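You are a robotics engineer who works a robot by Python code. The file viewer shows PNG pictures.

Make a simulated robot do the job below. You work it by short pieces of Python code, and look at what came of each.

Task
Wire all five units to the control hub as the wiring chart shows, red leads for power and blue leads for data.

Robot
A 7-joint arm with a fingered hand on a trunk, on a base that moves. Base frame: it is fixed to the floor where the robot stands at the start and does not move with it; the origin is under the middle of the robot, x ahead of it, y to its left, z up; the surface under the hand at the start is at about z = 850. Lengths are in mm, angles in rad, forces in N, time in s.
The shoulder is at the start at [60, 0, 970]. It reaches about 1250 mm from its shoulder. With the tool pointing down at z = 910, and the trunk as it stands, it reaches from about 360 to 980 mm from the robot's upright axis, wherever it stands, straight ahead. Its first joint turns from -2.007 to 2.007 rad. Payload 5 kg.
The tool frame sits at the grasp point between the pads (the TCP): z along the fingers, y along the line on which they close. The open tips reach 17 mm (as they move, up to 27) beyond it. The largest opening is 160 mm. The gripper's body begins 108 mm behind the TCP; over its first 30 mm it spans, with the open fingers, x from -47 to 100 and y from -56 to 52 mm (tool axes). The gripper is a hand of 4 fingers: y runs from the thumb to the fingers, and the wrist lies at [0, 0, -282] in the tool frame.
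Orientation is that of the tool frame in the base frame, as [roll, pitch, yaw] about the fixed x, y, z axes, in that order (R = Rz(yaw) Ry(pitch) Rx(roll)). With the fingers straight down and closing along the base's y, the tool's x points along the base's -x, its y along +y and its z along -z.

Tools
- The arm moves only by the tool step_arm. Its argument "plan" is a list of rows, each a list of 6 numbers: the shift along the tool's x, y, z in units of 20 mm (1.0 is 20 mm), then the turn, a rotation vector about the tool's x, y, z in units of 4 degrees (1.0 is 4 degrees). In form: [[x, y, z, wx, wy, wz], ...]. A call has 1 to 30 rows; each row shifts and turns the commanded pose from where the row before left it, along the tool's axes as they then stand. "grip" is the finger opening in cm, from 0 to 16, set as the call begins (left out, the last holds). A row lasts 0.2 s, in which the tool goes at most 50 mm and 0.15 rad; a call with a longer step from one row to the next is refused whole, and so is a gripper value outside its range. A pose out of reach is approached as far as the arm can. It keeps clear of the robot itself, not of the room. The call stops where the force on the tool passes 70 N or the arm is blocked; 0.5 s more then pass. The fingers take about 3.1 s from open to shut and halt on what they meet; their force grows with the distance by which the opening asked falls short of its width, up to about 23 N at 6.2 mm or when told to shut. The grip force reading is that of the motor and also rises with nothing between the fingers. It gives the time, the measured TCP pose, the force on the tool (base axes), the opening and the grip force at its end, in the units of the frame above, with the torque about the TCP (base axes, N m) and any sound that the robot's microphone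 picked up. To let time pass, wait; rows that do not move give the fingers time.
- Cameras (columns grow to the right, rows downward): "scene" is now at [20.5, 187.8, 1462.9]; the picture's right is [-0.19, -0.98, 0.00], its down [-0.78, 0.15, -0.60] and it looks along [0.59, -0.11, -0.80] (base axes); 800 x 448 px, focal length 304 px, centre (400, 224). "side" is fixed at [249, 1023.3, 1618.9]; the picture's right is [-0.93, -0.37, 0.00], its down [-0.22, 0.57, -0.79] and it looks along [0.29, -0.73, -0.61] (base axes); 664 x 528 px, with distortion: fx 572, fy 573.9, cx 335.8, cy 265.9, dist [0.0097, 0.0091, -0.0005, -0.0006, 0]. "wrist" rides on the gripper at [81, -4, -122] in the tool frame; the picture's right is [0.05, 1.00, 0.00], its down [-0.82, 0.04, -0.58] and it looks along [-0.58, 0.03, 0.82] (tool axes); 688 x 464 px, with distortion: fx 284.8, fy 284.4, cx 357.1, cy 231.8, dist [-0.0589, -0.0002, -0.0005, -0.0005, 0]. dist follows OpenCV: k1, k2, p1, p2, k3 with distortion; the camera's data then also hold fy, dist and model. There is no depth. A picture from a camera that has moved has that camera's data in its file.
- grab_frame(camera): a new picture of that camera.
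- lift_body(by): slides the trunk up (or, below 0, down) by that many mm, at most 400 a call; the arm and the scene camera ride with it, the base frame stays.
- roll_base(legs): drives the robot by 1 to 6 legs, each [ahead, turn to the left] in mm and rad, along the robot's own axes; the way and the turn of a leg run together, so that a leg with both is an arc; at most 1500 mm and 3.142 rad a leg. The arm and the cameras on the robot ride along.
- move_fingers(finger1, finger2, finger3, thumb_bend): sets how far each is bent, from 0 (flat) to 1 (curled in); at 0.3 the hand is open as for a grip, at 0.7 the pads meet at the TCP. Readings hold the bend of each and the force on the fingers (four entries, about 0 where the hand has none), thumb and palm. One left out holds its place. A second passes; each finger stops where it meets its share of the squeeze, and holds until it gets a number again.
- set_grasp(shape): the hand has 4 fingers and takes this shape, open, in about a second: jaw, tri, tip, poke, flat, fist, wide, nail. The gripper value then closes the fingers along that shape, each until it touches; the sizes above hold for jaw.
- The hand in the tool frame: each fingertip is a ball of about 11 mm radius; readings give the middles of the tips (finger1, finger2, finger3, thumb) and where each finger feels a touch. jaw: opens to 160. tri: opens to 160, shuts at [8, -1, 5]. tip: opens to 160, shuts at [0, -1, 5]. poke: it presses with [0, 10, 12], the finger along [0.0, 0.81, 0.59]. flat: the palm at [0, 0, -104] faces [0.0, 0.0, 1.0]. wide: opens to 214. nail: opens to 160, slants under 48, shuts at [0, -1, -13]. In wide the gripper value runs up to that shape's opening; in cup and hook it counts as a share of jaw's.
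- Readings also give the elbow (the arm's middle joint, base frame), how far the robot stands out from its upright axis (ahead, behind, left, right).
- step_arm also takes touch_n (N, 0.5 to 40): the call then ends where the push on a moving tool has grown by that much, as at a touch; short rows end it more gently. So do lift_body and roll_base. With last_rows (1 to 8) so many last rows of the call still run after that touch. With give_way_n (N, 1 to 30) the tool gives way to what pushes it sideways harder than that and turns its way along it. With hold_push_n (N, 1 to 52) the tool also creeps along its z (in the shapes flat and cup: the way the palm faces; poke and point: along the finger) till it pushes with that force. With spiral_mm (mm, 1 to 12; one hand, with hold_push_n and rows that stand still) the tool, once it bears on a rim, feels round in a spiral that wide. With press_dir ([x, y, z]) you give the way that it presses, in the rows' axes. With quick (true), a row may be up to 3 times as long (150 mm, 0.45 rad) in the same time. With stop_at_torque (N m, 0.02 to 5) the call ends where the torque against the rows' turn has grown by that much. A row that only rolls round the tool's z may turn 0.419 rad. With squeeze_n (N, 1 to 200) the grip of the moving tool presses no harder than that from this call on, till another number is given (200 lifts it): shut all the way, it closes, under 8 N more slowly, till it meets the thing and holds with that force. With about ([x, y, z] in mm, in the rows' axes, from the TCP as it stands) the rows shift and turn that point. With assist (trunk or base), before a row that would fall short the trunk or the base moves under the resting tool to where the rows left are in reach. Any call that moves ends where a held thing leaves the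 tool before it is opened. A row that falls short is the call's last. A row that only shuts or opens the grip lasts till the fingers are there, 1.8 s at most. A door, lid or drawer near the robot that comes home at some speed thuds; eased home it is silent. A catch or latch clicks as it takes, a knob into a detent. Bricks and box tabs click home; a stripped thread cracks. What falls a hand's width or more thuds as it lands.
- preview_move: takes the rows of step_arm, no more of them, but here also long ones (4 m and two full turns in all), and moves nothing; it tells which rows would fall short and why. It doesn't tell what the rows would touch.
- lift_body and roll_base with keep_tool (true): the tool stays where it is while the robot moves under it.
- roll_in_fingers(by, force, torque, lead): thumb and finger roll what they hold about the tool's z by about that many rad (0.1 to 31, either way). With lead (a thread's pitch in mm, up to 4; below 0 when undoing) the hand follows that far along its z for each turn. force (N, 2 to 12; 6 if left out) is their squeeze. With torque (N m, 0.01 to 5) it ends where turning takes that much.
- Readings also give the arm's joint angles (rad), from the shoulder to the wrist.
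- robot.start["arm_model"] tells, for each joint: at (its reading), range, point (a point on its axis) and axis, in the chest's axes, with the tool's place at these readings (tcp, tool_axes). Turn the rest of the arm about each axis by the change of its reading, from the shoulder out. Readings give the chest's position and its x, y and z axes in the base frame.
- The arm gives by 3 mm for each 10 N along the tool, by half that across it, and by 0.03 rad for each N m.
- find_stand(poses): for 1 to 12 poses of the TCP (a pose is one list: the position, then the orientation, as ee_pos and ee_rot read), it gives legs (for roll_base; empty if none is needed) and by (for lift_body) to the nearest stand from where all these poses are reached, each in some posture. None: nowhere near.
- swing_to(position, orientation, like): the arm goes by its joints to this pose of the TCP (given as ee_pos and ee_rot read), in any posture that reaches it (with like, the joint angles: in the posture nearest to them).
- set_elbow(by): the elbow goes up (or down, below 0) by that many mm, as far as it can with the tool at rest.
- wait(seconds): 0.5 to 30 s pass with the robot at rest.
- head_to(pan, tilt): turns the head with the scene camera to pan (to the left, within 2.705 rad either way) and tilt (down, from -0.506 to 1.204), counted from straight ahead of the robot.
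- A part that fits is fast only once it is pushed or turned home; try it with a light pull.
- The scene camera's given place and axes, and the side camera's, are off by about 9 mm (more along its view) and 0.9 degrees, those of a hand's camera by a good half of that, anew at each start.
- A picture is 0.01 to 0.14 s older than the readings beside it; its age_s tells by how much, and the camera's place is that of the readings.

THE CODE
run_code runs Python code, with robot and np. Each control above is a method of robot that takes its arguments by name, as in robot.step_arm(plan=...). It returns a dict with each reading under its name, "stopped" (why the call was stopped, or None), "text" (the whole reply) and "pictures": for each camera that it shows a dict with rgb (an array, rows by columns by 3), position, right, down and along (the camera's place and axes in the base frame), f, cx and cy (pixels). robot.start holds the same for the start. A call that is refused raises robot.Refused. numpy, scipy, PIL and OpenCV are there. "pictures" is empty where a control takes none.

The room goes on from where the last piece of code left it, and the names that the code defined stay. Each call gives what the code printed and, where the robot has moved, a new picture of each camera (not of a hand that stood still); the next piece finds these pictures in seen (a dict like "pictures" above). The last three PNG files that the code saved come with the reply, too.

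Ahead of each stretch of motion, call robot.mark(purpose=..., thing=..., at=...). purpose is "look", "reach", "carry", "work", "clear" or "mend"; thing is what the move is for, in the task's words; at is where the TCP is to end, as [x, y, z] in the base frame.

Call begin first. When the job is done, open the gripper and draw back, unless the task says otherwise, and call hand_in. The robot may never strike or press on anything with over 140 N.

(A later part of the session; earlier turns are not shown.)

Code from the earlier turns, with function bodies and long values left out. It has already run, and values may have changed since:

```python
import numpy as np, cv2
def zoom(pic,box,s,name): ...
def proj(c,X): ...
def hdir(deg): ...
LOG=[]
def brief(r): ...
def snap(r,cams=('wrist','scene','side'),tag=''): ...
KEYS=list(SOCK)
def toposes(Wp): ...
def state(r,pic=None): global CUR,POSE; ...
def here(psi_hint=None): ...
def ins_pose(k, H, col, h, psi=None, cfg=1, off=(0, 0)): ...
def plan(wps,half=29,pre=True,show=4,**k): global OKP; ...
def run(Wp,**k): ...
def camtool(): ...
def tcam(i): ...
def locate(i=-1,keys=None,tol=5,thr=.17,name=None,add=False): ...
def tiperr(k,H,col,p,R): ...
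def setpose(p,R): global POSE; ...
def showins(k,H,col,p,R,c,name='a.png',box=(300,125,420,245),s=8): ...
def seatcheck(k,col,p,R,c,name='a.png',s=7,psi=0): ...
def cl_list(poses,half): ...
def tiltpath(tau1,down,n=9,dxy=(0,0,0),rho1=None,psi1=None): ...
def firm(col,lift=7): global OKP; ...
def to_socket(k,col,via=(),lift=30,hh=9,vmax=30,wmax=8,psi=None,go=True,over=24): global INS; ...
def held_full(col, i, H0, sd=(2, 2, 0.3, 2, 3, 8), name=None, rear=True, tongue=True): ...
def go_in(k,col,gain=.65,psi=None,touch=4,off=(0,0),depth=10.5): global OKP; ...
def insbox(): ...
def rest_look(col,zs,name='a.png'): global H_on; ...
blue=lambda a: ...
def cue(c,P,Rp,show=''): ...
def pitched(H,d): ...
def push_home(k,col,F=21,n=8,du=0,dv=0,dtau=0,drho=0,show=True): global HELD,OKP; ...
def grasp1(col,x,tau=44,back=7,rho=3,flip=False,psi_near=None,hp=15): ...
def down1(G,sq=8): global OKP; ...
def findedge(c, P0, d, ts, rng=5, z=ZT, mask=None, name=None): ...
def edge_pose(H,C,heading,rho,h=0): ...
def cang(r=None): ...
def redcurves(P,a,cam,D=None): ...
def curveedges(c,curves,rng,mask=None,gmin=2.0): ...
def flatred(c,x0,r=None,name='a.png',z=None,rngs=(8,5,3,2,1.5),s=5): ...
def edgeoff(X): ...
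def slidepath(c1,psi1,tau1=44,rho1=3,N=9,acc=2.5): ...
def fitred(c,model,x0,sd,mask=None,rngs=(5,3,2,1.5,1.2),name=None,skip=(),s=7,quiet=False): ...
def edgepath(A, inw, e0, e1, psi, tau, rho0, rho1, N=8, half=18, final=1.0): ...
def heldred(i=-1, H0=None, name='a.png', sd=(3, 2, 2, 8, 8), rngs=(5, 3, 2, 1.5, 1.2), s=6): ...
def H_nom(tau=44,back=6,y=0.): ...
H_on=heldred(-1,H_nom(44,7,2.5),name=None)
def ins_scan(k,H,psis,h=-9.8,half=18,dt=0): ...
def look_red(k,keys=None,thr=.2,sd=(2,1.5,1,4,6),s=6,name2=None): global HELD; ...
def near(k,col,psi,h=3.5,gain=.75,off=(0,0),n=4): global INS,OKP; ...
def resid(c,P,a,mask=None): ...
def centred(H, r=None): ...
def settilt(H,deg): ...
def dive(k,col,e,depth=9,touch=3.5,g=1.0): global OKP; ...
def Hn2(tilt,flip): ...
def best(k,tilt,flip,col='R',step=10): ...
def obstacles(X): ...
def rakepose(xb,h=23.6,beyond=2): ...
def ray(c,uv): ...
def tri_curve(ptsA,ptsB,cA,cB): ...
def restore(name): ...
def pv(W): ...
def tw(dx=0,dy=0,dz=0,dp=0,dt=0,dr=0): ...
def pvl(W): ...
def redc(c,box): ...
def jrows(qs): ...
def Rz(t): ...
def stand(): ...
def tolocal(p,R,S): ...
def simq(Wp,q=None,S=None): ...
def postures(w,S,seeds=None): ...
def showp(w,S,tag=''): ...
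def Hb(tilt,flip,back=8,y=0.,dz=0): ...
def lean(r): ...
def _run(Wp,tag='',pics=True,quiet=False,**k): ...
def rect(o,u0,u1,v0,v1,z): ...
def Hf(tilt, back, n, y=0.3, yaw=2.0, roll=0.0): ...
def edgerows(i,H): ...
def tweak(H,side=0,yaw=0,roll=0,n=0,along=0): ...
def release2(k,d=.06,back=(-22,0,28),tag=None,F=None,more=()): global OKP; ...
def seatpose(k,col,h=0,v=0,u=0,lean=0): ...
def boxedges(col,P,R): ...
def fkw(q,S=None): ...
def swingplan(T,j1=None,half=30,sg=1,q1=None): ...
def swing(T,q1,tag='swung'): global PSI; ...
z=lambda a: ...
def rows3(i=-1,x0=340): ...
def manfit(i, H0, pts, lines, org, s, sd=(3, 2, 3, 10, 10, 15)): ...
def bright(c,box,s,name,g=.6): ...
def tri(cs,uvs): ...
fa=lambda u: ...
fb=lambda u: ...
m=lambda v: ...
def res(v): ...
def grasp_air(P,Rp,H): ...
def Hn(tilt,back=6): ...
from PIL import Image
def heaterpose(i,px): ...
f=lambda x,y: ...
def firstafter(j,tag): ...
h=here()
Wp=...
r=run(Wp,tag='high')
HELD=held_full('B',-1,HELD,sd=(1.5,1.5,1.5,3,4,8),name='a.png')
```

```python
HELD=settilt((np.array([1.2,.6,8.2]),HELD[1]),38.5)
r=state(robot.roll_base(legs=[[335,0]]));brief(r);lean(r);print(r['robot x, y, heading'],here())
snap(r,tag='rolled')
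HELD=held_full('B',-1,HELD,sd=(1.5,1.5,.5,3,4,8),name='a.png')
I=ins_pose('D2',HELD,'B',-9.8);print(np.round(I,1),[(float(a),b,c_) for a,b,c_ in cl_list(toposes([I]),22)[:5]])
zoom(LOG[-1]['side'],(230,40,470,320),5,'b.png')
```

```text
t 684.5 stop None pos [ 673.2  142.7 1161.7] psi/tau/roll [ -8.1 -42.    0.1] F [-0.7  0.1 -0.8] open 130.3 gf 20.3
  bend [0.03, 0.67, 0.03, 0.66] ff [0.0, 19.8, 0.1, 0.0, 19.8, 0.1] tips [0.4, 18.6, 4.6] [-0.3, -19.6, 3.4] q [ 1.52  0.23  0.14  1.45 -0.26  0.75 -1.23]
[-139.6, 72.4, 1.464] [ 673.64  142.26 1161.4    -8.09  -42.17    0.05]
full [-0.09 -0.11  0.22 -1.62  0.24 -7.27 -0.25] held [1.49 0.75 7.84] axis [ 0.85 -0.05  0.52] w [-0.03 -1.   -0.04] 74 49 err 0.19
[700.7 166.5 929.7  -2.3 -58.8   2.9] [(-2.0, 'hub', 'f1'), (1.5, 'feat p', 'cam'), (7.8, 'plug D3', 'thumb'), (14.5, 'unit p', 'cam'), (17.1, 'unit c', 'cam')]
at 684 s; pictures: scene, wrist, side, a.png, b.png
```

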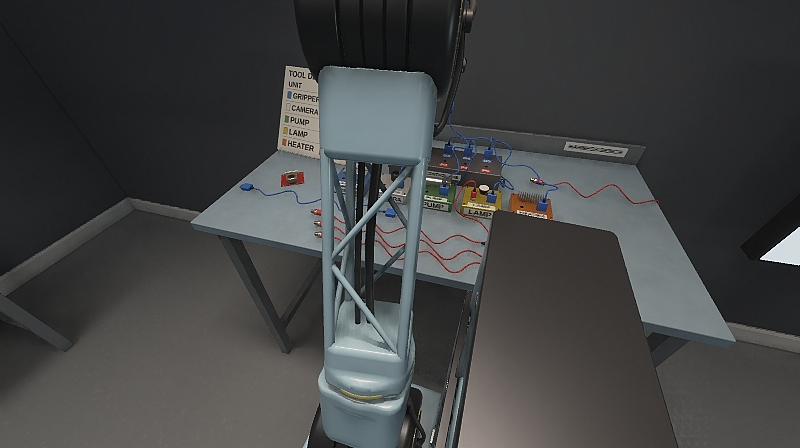

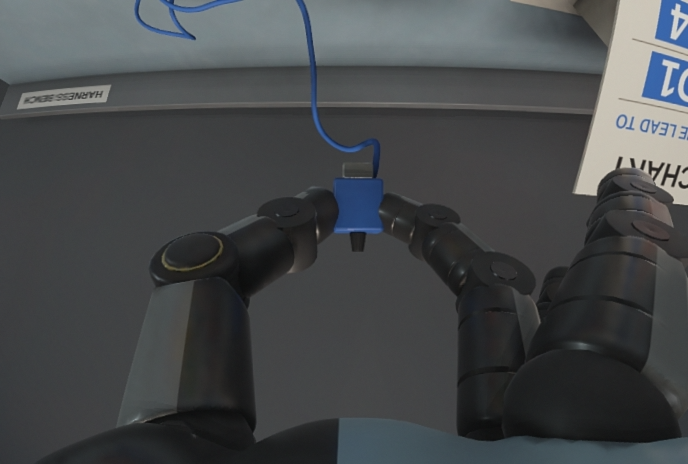

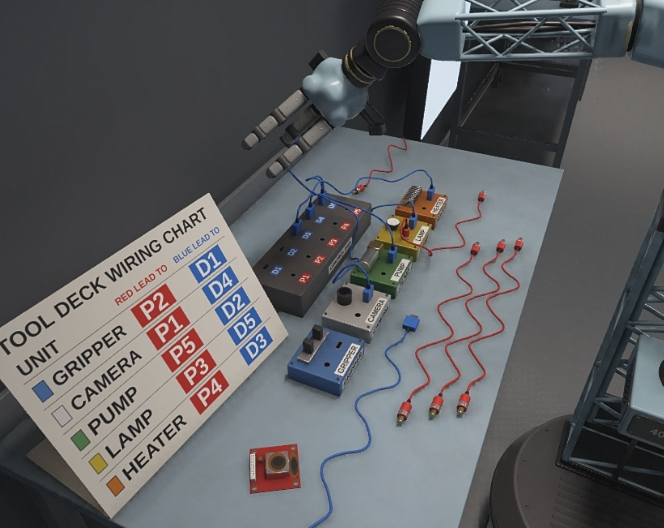

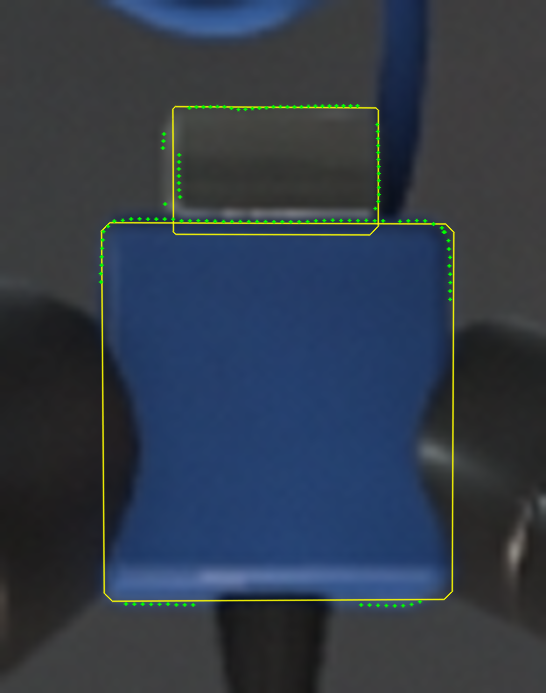

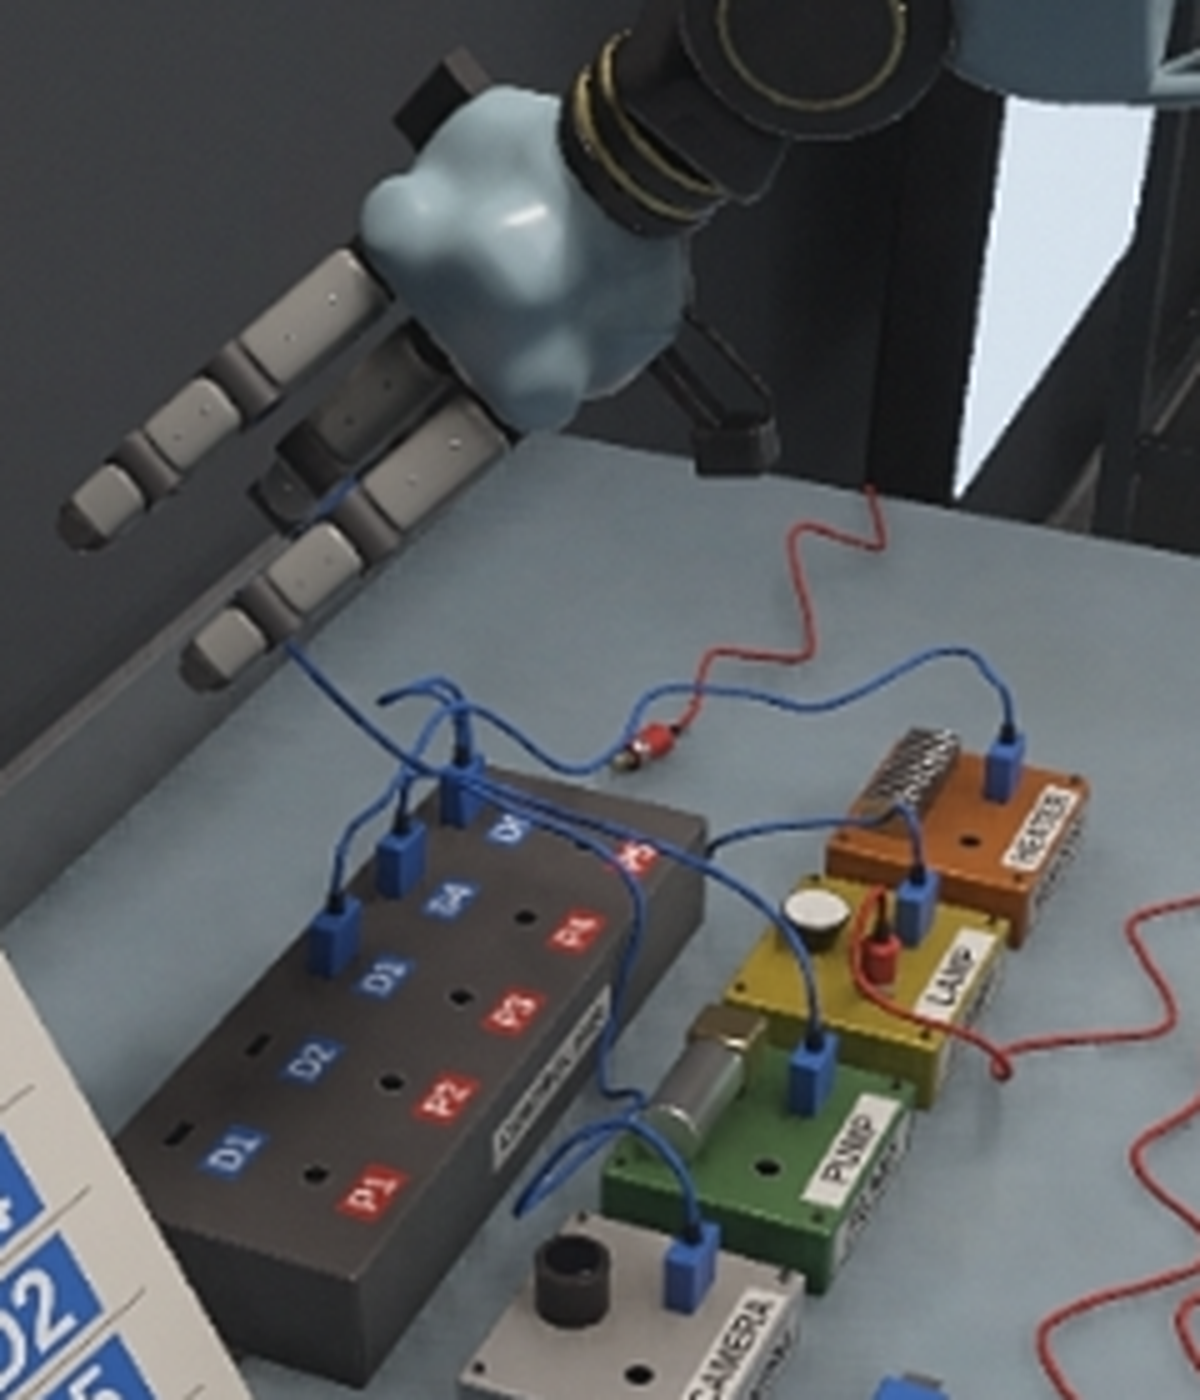

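```python
def tagidx(t): return [i for i,l in enumerate(LOG) if l['tag']==t]
ids=[tagidx('in D3')[-1],tagidx('home D3')[-1],tagidx('firm')[-1],len(LOG)-2,len(LOG)-1]
ims=[]
for i in ids:
    im=LOG[i]['wrist']['rgb'][155:260,340:376].astype(float);im=im/np.percentile(im,99);im=(255*np.clip(im,0,1)**.7).astype(np.uint8)
    ims.append(np.pad(cv2.resize(im,None,fx=10,fy=10,interpolation=cv2.INTER_CUBIC),((0,0),(0,6),(0,0))))
A=np.hstack(ims);A[::100,:,:]=(A[::100,:,:]*.5+np.array([127,127,0])).astype(np.uint8);Image.fromarray(A).save('a.png')
c=tcam(-1)
for t in(30,35,40,45):
    a=np.array([np.cos(np.radians(t)),0,np.sin(np.radians(t))]);n=np.array([a[2],0,-a[0]]);P=np.array([1.2,0,8.2])
    print(t,[round((proj(c,P+a*s+n*m)[1]-155+.5)*10) for s,m in[(22.9,2.5),(13.9,2.5),(13.4,5.8),(-13.4,5.8),(-13.4,-5.8),(-13.9,4),(-24,2.5),(-24,-2.5)]])
```

```text
30 [75, 248, 252, 770, 750, 776, 959, 945]
35 [78, 246, 245, 761, 760, 770, 960, 953]
40 [84, 247, 240, 750, 768, 763, 957, 958]
45 [93, 250, 238, 738, 774, 753, 951, 960]
at 684 s; pictures: a.png
```

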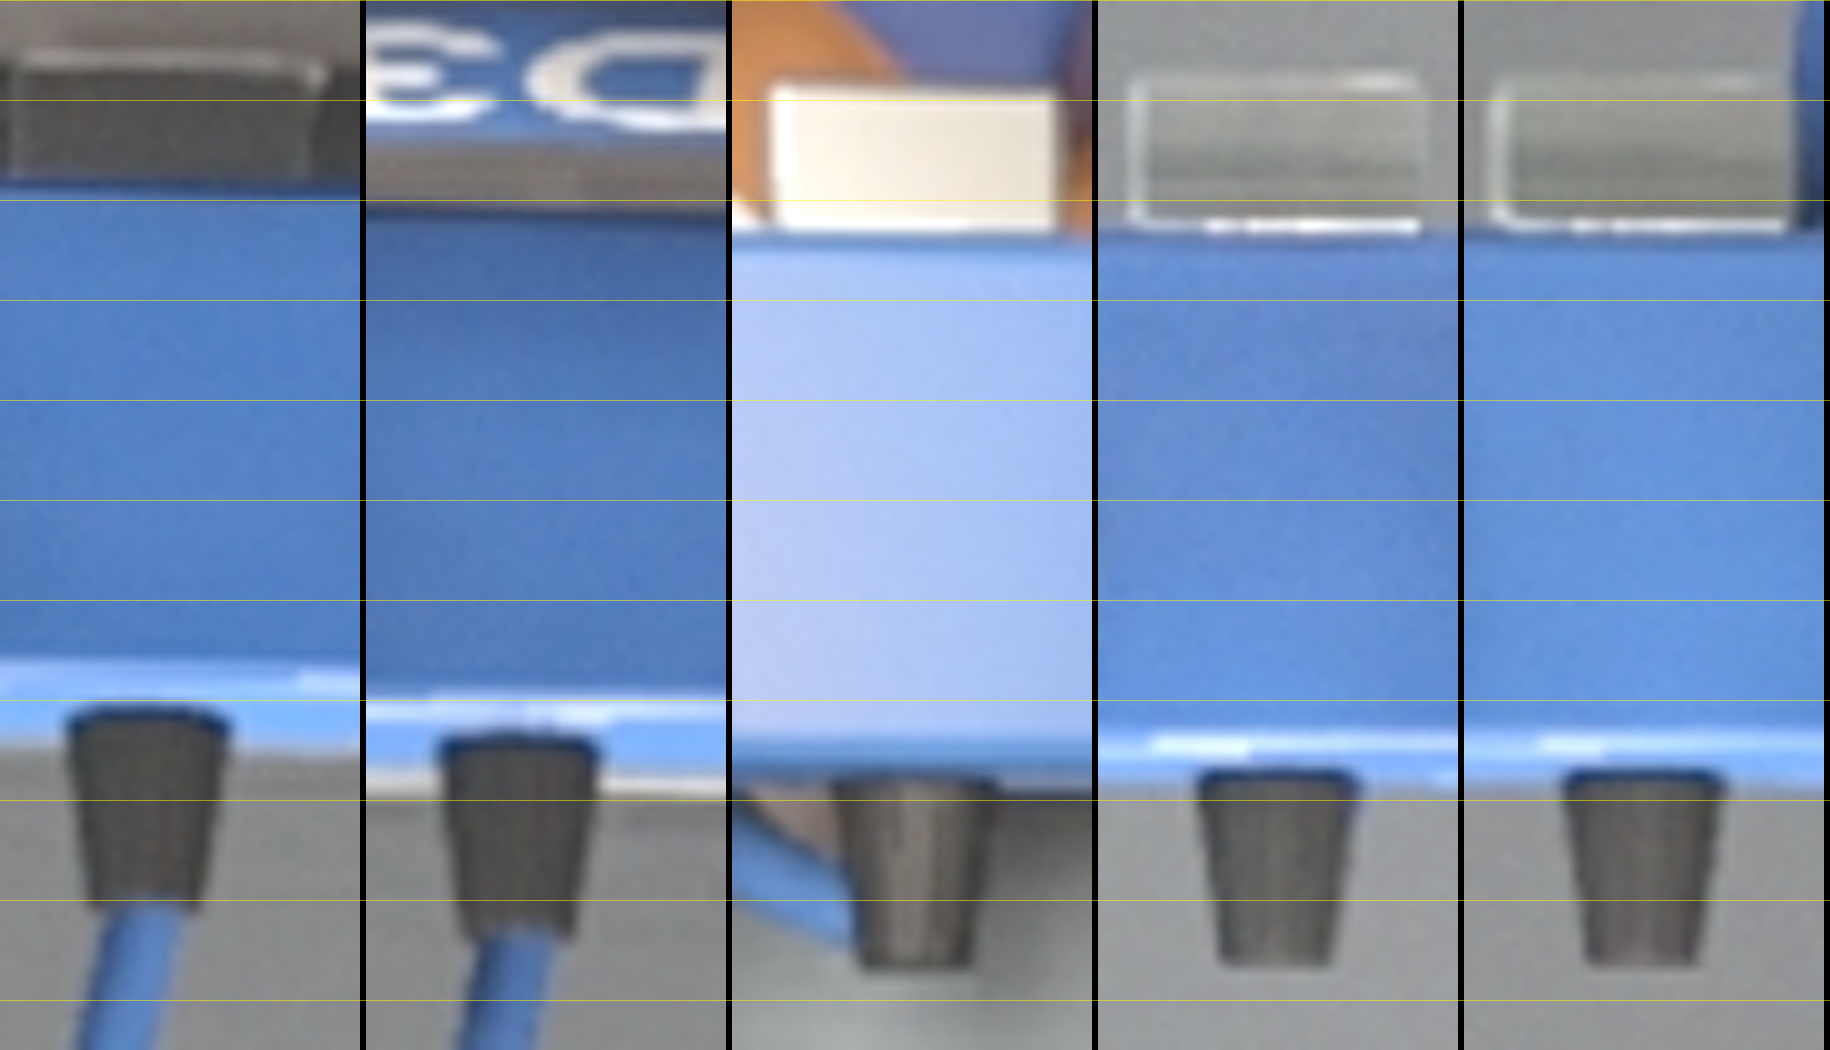

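```python
HELD=settilt(HELD,35.5)
r=to_socket('D2','B',via=[np.r_[735,148,1075,-4,-50,1],np.r_[738,155,1000,-3,-54,2]],lift=-5,over=20,hh=10,vmax=28)
p,R,c=locate(-1,[q for q in KEYS],thr=.22);setpose(p,R)
HELD=held_full('B',-1,HELD,sd=(1.5,1.5,.5,2,3,1),name='b.png')
e=tiperr('D2',HELD,'B',p,R);showins('D2',HELD,'B',p,R,c,s=6,box=insbox())
```

```text
ins [700.92 166.52 949.9   -2.49 -54.49   3.01] [(np.float64(0.5), 'hub', 'f1'), (np.float64(4.0), 'feat p', 'cam'), (np.float64(7.2), 'plug D3', 'thumb'), (np.float64(20.5), 'chart', 'f3')]
clear: plug D3/thumb 18.2@11, chart/f3 20.5@11, chart/f1 23.1@11, hub/f1 26.3@11
11 rows; every row is in reach
t 688.4 stop None pos [701.1 170.7 949.4] psi/tau/roll [ -2.6 -54.4   2.9] F [0.1 0.3 0.2] open 130.3 gf 19.8
  bend [0.03, 0.67, 0.03, 0.66] ff [0.0, 19.8, 0.0, 0.1, 19.8, 0.0] tips [0.4, 18.6, 4.6] [-0.3, -19.6, 3.4] q [ 1.21  0.35 -0.23  1.87 -0.4  -0.02 -1.01]
  miss [ 0.15  2.93  0.29 -0.14  0.1  -0.09] []
[None, [0.3, 14.0, 4.8], None, [-0.1, -11.8, 3.4]]
locate [-0.15  0.37 -0.42 -0.6   0.34  0.43] {'D1': (np.float64(0.18), [0.3, 0.1]), 'P1': (np.float64(0.21), [-0.2, -0.0]), 'P3': (np.float64(0.11), [-0.0, -0.0])}
full [-0.28  0.14  0.38 -0.07 -0.59 -0.76 -0.27] held [1.35 0.66 7.43] axis [ 0.82 -0.04  0.57] w [-0.03 -1.   -0.04] 72 33 err 0.30
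tip rel. socket (u,v,h) [-1.18  2.9  11.03] lean u,v [-0.83  0.53] yaw -0.0
at 688 s; pictures: scene, wrist, side, b.png, a.png
```

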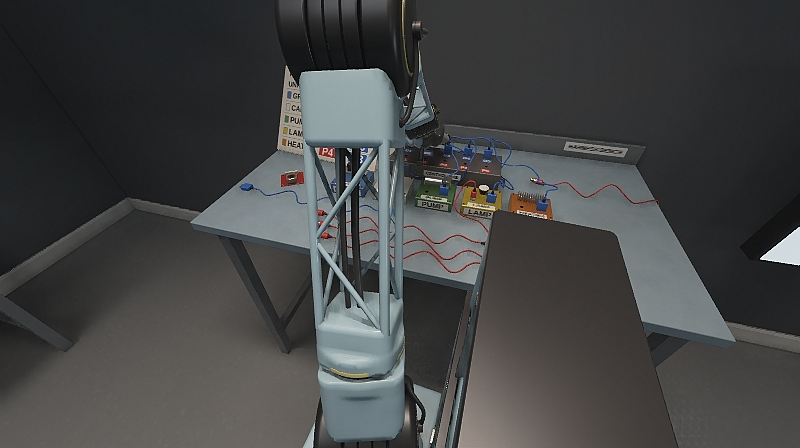

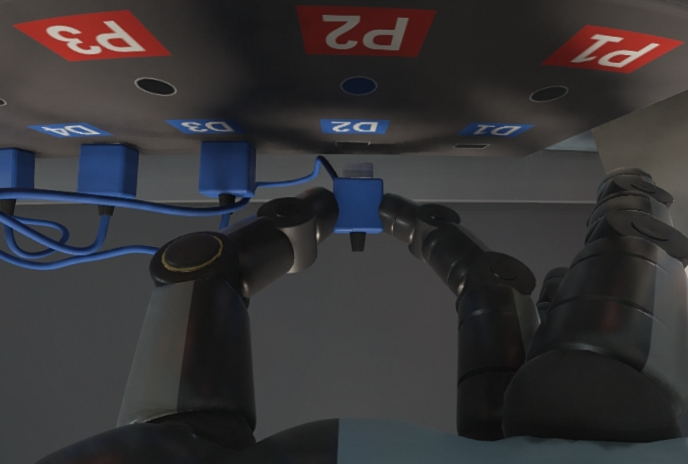

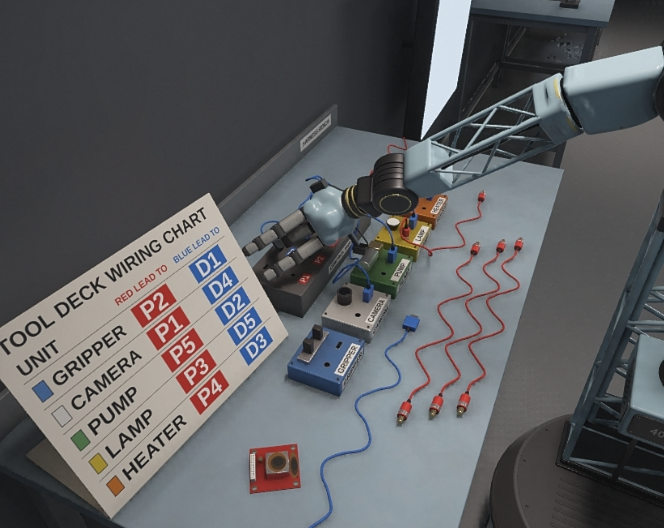

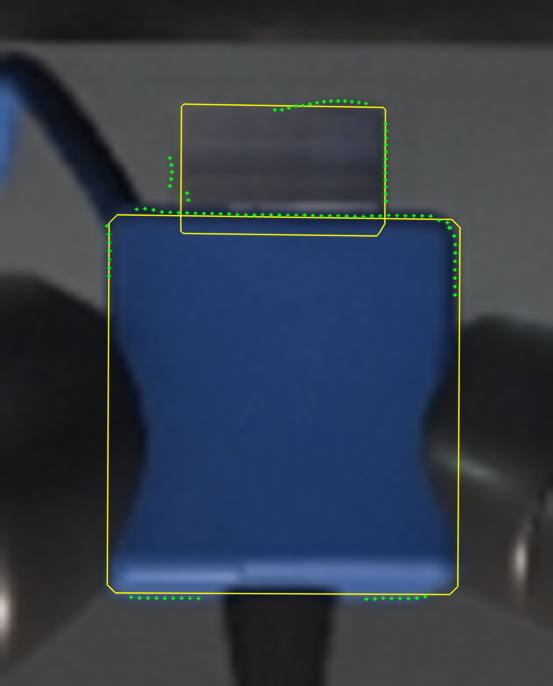

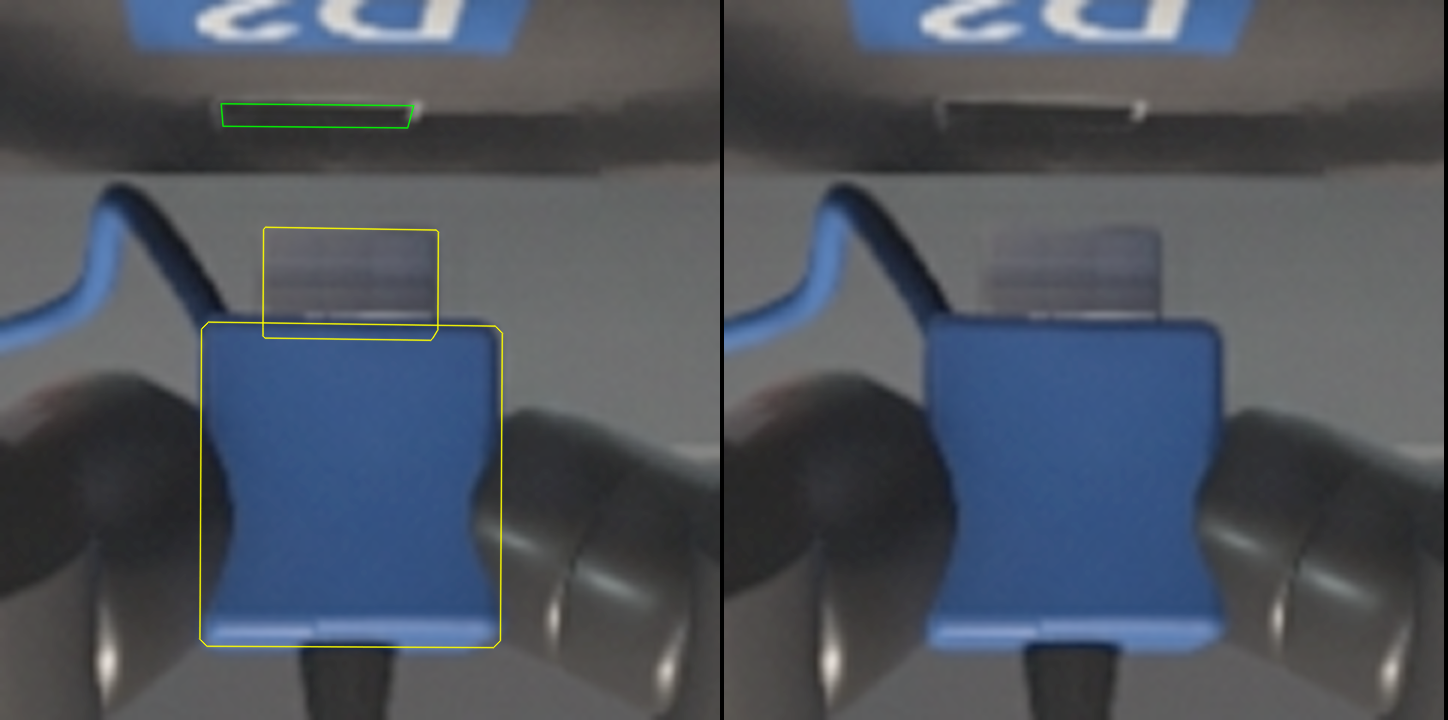

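```python
rayv=HELD[0]-camtool()['position'];rayv/=np.linalg.norm(rayv)
HELD=settilt((HELD[0]+1.0*rayv+np.array([0,-.2,0]),HELD[1]),36.5)
e=go_in('D2','B',depth=7)
```

```text
correction [-0.4 -1.5  0.1  0.   0.9 -0.5] [(np.float64(-0.7), 'hub', 'f1'), (np.float64(4.5), 'feat p', 'cam'), (np.float64(7.8), 'plug D3', 'thumb')]
t 691.2 stop stopped in row 11: the force on the tool changed by as much as was asked; the commanded pose now lies on the row's line, as far along as the tool got pos [700.3 167.8 935.7] psi/tau/roll [ -2.3 -53.6   2.8] F [0.1 1.2 2. ] open 130.5 gf 20.8
  bend [0.03, 0.67, 0.03, 0.66] ff [0.0, 21.8, 0.1, 0.1, 19.9, 0.0] tips [0.4, 18.6, 4.6] [-0.3, -19.6, 3.4] q [ 1.22  0.36 -0.22  1.88 -0.41 -0.03 -1.01]
  miss [ 0.79  0.64  3.51  0.04 -0.05  0.26] []
locate [-0.16  0.26 -0.91 -0.5  -0.23  0.86] {'D1': (np.float64(0.15), [0.0, 0.1]), 'P3': (np.float64(0.1), [-0.0, -0.0])}
tip rel. socket (u,v,h) [-0.11  0.61 -2.92] lean u,v [0.07 0.31] yaw 0.0
if touching: u,v [-11.46   0.05] shift along ray -11.74
at 691 s; pictures: scene, wrist, side, a.png
```

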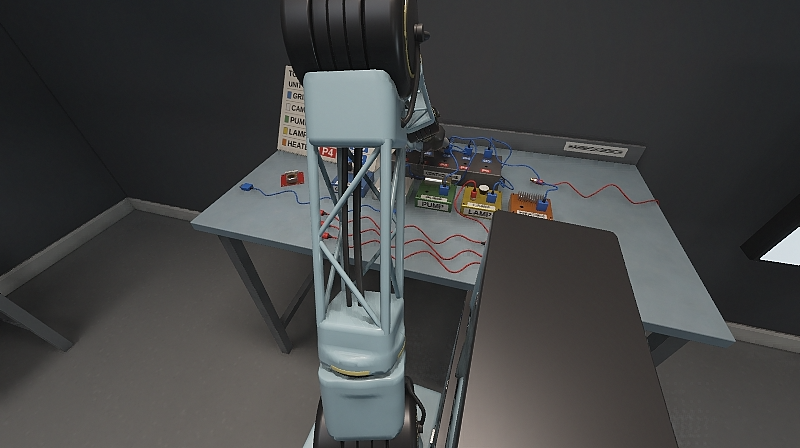

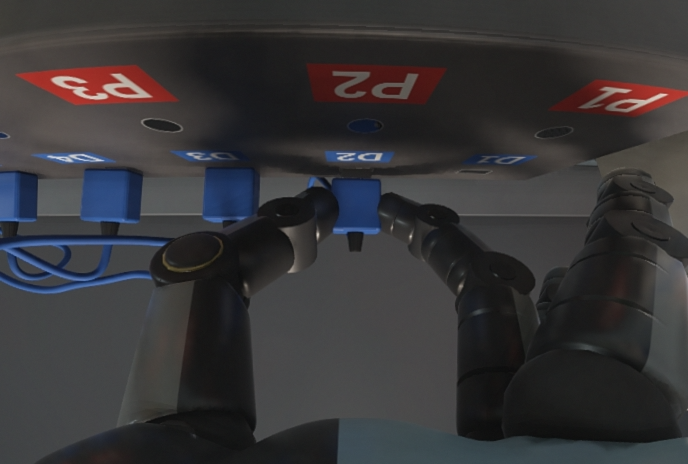

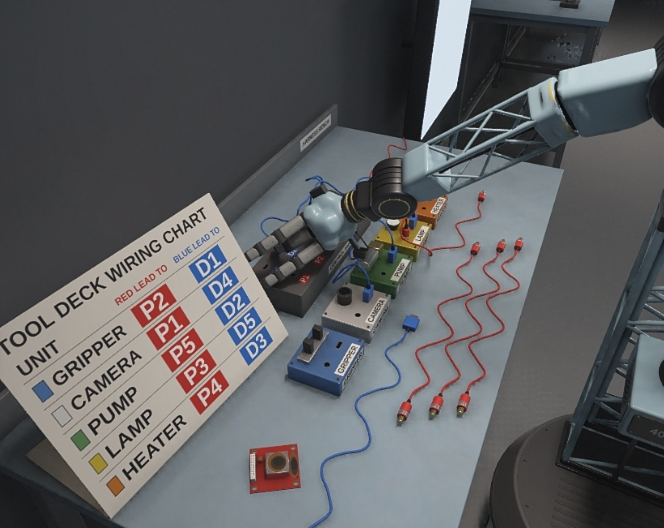

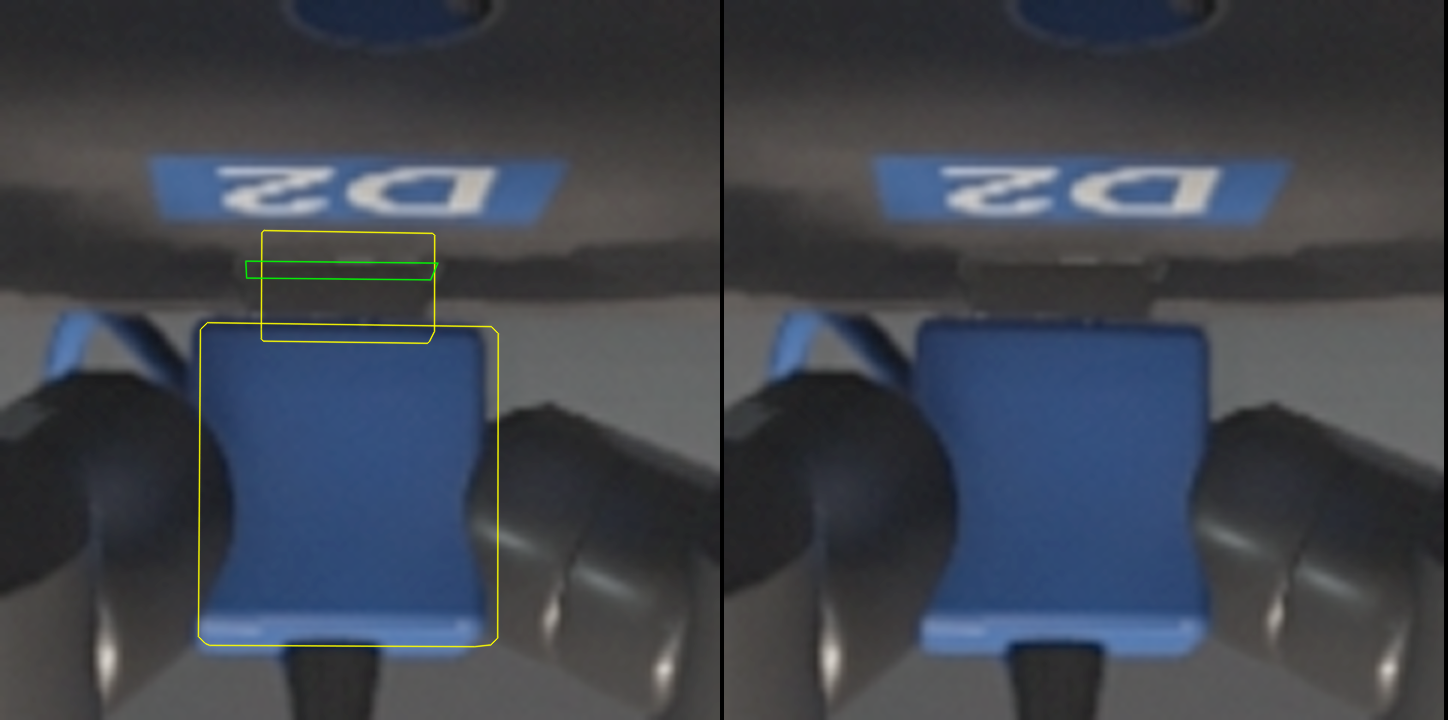

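```python
e=push_home('D2','B',F=11,n=6,show=False,dtau=2)
if e[2]<-4: e=push_home('D2','B',F=21,n=8,dtau=4.5)
```

```text
t 692.8 stop None pos [699.7 167.9 936.3] psi/tau/roll [ -2.1 -52.2   2.6] F [0.48 2.9  9.58] open 130.5 gf 21.1
  bend [0.03, 0.67, 0.03, 0.66] ff [0.1, 22.5, 0.1, 0.0, 19.8, 0.0] tips [0.4, 18.6, 4.6] [-0.3, -19.6, 3.4] q [ 1.28  0.36 -0.16  1.86 -0.42  0.01 -1.02]
  miss [-0.92  0.28 -1.67  0.26 -0.67 -0.18] []
[2.1, 2.2, 10.4] [None, [0.0, 12.9, 5.0], None, [0.1, -13.5, 2.5]] sank -0.6
locate [-0.45  0.82 -0.38 -0.19 -0.06 -0.65] {'D1': (np.float64(0.12), [0.0, -0.0]), 'P3': (np.float64(0.11), [-0.0, 0.0])}
tip rel. socket (u,v,h) [-1.12  0.71 -4.3 ] lean u,v [-1.24  0.07] yaw 0.3
t 694.6 stop None pos [701.4 167.7 933.2] psi/tau/roll [ -2.  -47.9   2.7] F [ 3.43  3.   20.47] open 130.6 gf 23.1
  bend [0.03, 0.67, 0.03, 0.66] ff [0.0, 24.0, 0.0, 0.0, 20.8, 0.1] tips [0.4, 18.6, 4.6] [-0.3, -19.6, 3.4] q [ 1.44  0.37  0.04  1.81 -0.41  0.13 -1.08]
  miss [ 1.72  0.18 -2.96  0.21 -0.32  0.17] []
[1.7, 2.9, 21.7] [None, [-0.6, 13.1, 5.0], None, [-0.1, -13.0, 3.1]] sank 3.1
locate [-0.74  1.01 -2.38 -0.41 -0.22 -0.14] {'D1': (np.float64(0.15), [0.1, 0.0]), 'P3': (np.float64(0.09), [-0.0, 0.0])}
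tip rel. socket (u,v,h) [-2.65  0.58 -6.56] lean u,v [-5.39  0.12] yaw 0.7
at 695 s; pictures: scene, wrist, side, a.png
```

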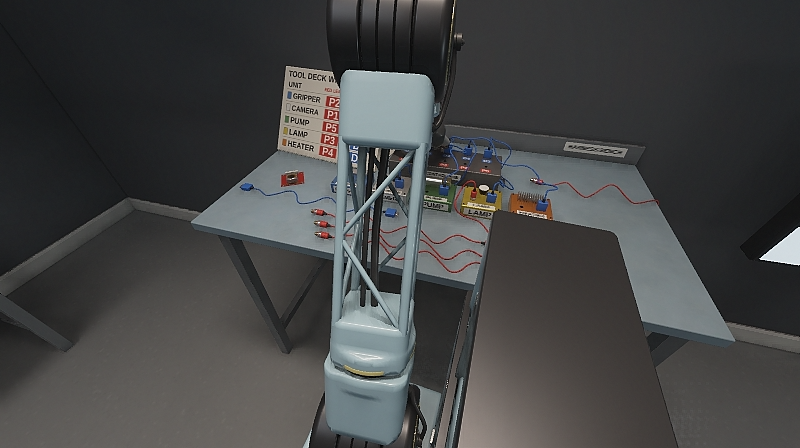

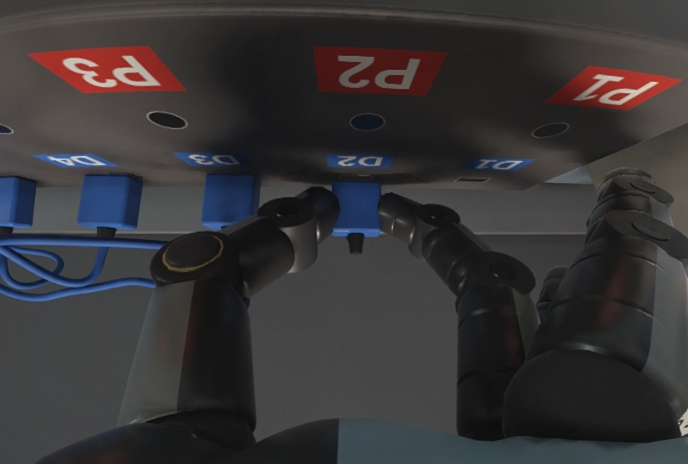

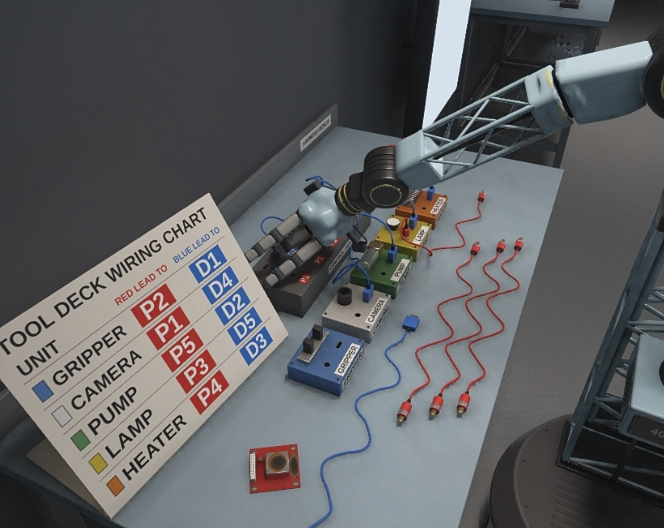

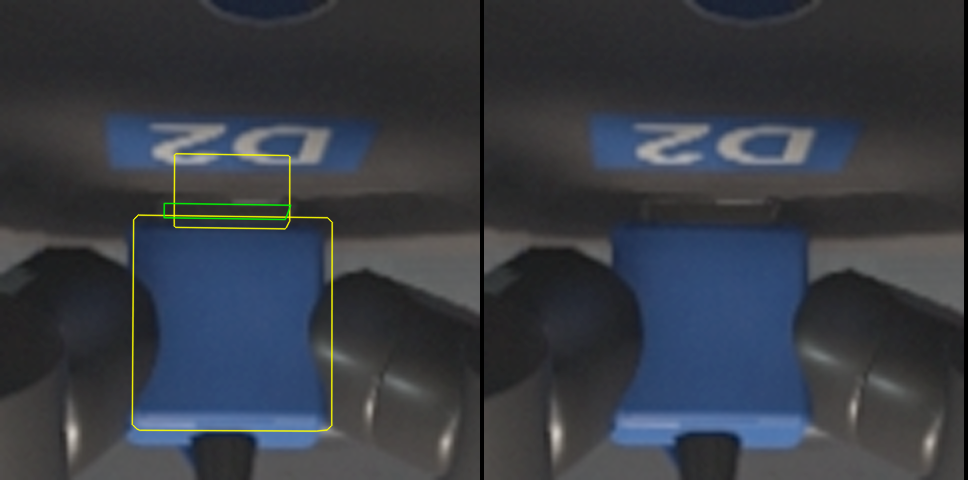

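```python
print(CUR['force'],CUR['ft_torque'],CUR['text'][-400:])
bright(LOG[-1]['wrist'],(190,130,450,280),6,'a.png',.45)
zoom(LOG[-1]['side'],(230,190,400,310),8,'b.png')
p,R=POSE;c=locate(-1,['D1','P3','P1','P2'],thr=.3)[2]
for k in('D2','D3','D4'): seatcheck(k,'B',p,R,c,name=None)
```

```text
[1.7, 2.9, 21.7] [0.05, -0.15, 0.04] 3, -0.41, 0.131, -1.075]
elbow: [90.0, 139.3, 1351.4]
joints allow a turn about the tool's z of: [2.443, -2.618]
trunk travel left (down, up): [-256.0, 734.0]
robot x, y, heading: [-139.7, 72.1, 1.464]
stands out: [320.0, 310.0, 350.0, 848.0]
chest position: [-137.8, 71.5, 901.4]
chest axes: [[0.1044, 0.9945, 0.0001], [-0.9945, 0.1044, -0.0008], [-0.0008, 0.0, 1.0]]
head pan, tilt: [-1.248, 0.723]
Traceback (most recent call last):
  File "code364", line 3, in <module>
    zoom(LOG[-1]['side'],(230,190,400,310),8,'b.png')
         ~~~~~~~^^^^^^^^
KeyError: 'side'
at 695 s; pictures: a.png
```

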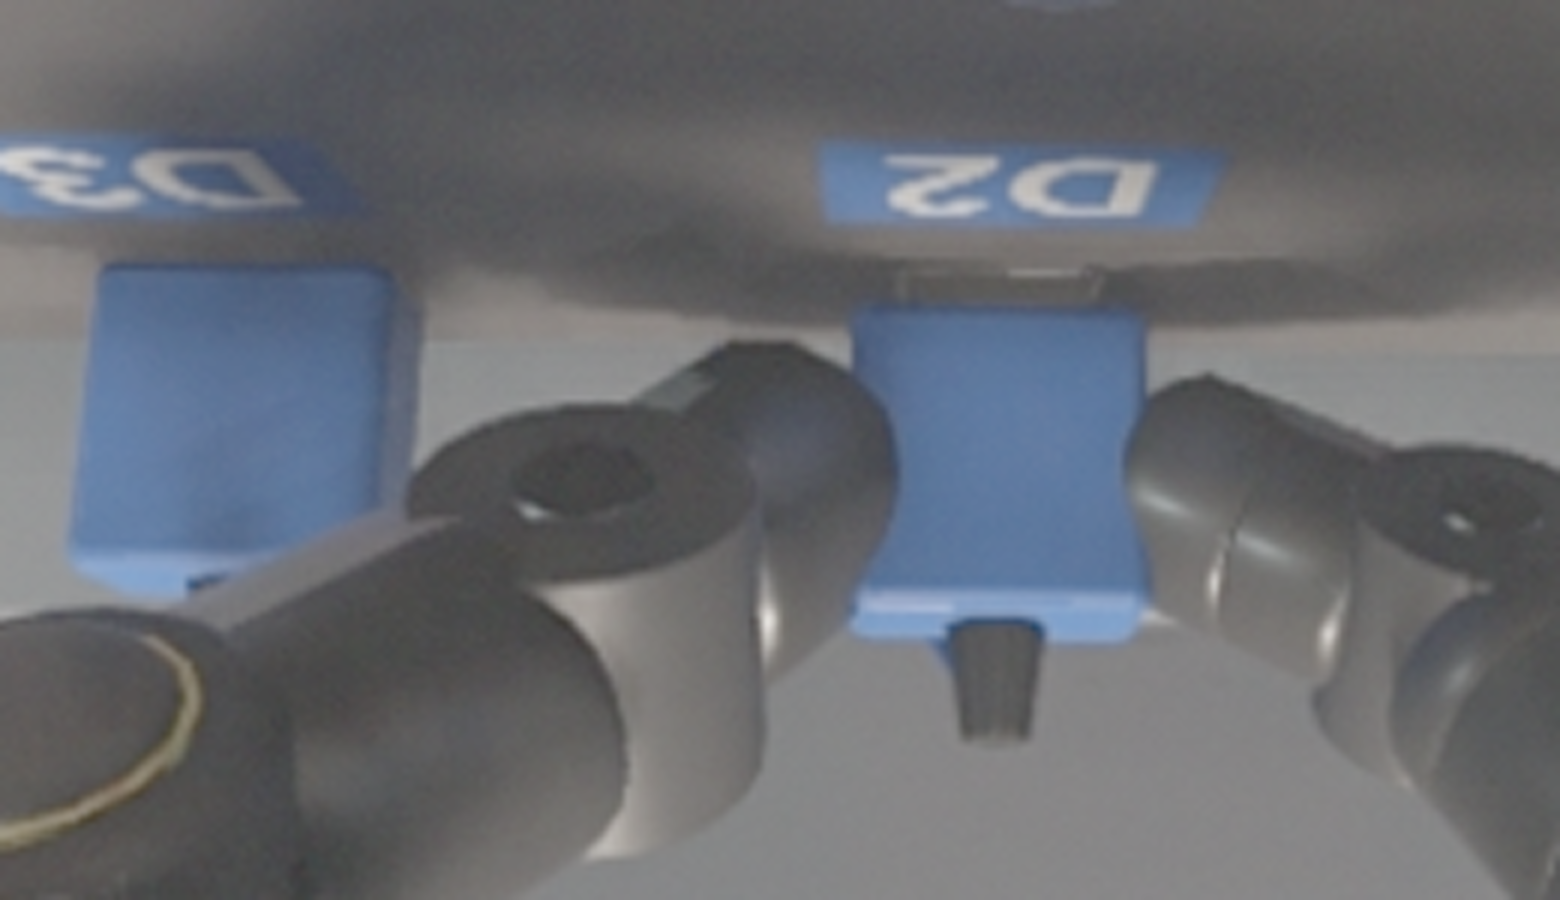

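```python
HELD=settilt(HELD,41.8)
e=push_home('D2','B',F=22,n=7,du=.7,dv=1.3)
print(CUR['ft_torque'])
```

```text
t 696.2 stop None pos [701.2 167.9 928.9] psi/tau/roll [ -2.1 -48.    2.6] F [ 4.14  0.54 17.65] open 130.7 gf 22.5
  bend [0.03, 0.67, 0.03, 0.66] ff [0.1, 23.0, 0.0, 0.0, 22.4, 0.0] tips [0.4, 18.6, 4.6] [-0.3, -19.6, 3.4] q [ 1.43  0.38  0.03  1.81 -0.41  0.13 -1.07]
  miss [ 0.57 -1.72 -4.08 -0.1   0.1  -0.19] []
[4.5, 0.1, 21.2] [None, [0.1, 13.2, 4.8], None, [-0.4, -12.9, 3.3]] sank 4.3
locate [ 0.39  0.52 -0.95 -0.86  0.3   1.25] {'D1': (np.float64(0.19), [0.1, 0.2]), 'P3': (np.float64(0.09), [-0.0, -0.0])}
tip rel. socket (u,v,h) [  0.84   1.   -10.53] lean u,v [-0.15  0.07] yaw 0.6
[0.0, -0.09, 0.02]
at 696 s; pictures: scene, wrist, side, a.png
```

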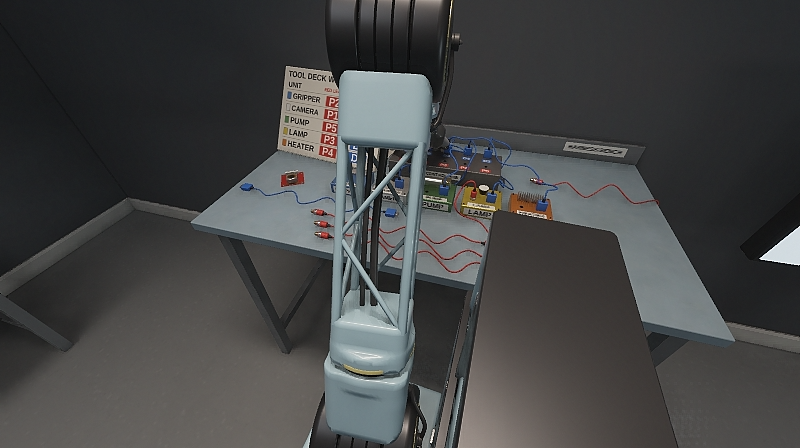

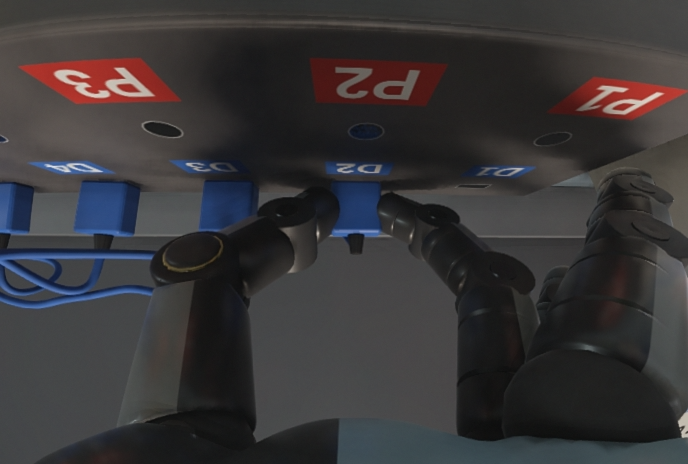

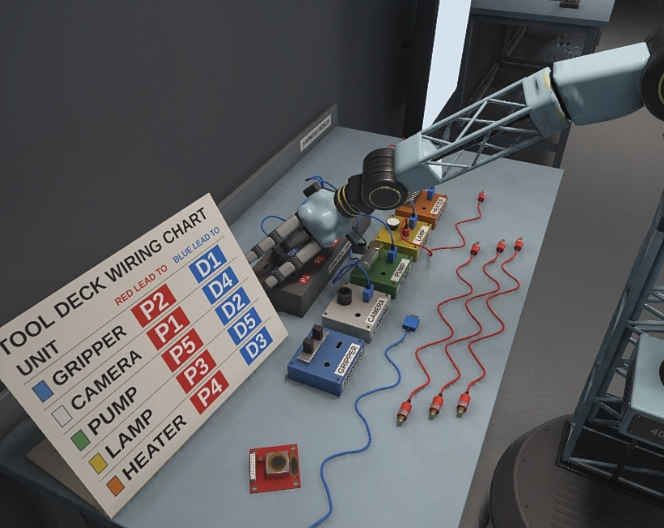

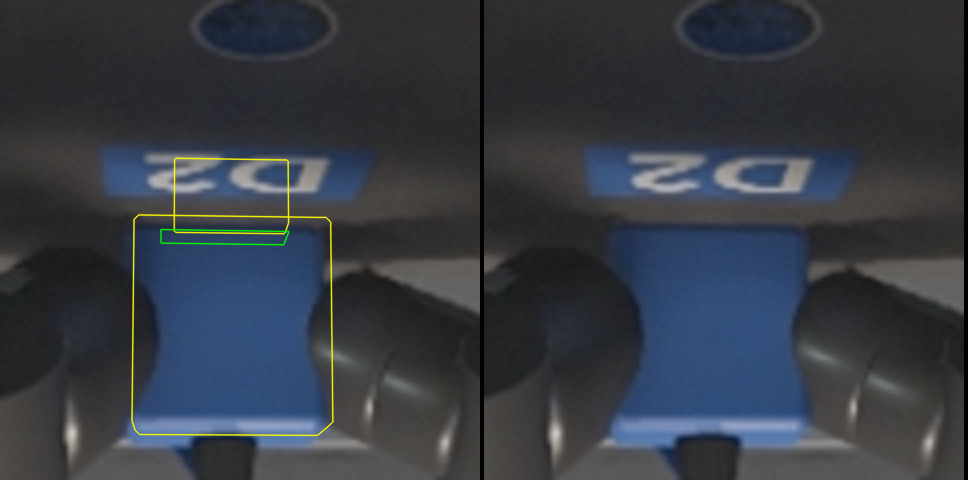

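```python
r=release2('D2',back=(-26,0,28),d=.06)
p,R,c=locate(-1,None,thr=.25)
for k in('D2','D3','D4'): v=seatcheck(k,'B',p,R,c,name=None)
zoom(c,(0,40,460,340),3,'a.png')
```

```text
unloaded [3.6, 0.7, 9.6]
open [-0.5, 27.6, 5.9] [0.2, -33.5, 5.5] [0.0, 0.1, 0.1, 0.1, 9.0, 0.1] [-2.6, -1.5, 9.3]
t 699.9 stop None pos [676.6 168.  953.3] psi/tau/roll [ -2.4 -47.    2.6] F [ 0.3  0.1 -0.1] open 148.1 gf 0.0
  bend [0.0, 0.61, 0.0, 0.6] ff [0.1, 0.1, 0.1, 0.0, 0.0, 0.0] tips [-0.1, 28.5, 7.1] [-0.2, -32.1, 4.0] q [ 1.47  0.31  0.08  1.84 -0.39  0.18 -1.09]
  miss [ 0.76  1.46 -4.96  0.24  0.28  0.53] []
locate [-0.34  0.12  0.08 -0.66 -0.35  0.71] {'D1': (np.float64(0.11), [-0.1, 0.1]), 'P1': (np.float64(0.1), [0.0, 0.0]), 'P2': (np.float64(0.15), [0.1, -0.1]), 'P3': (np.float64(0.13), [-0.1, -0.0]), 'P4': (np.float64(0.09), [0.0, 0.0])}
seat D2 v,h,lean [-0.27  0.04 -0.57] err 0.22
seat D3 v,h,lean [-0.32  1.    3.65] err 0.35
seat D4 v,h,lean [-0.65  0.62  2.63] err 0.37
at 700 s; pictures: scene, wrist, side, a.png
```

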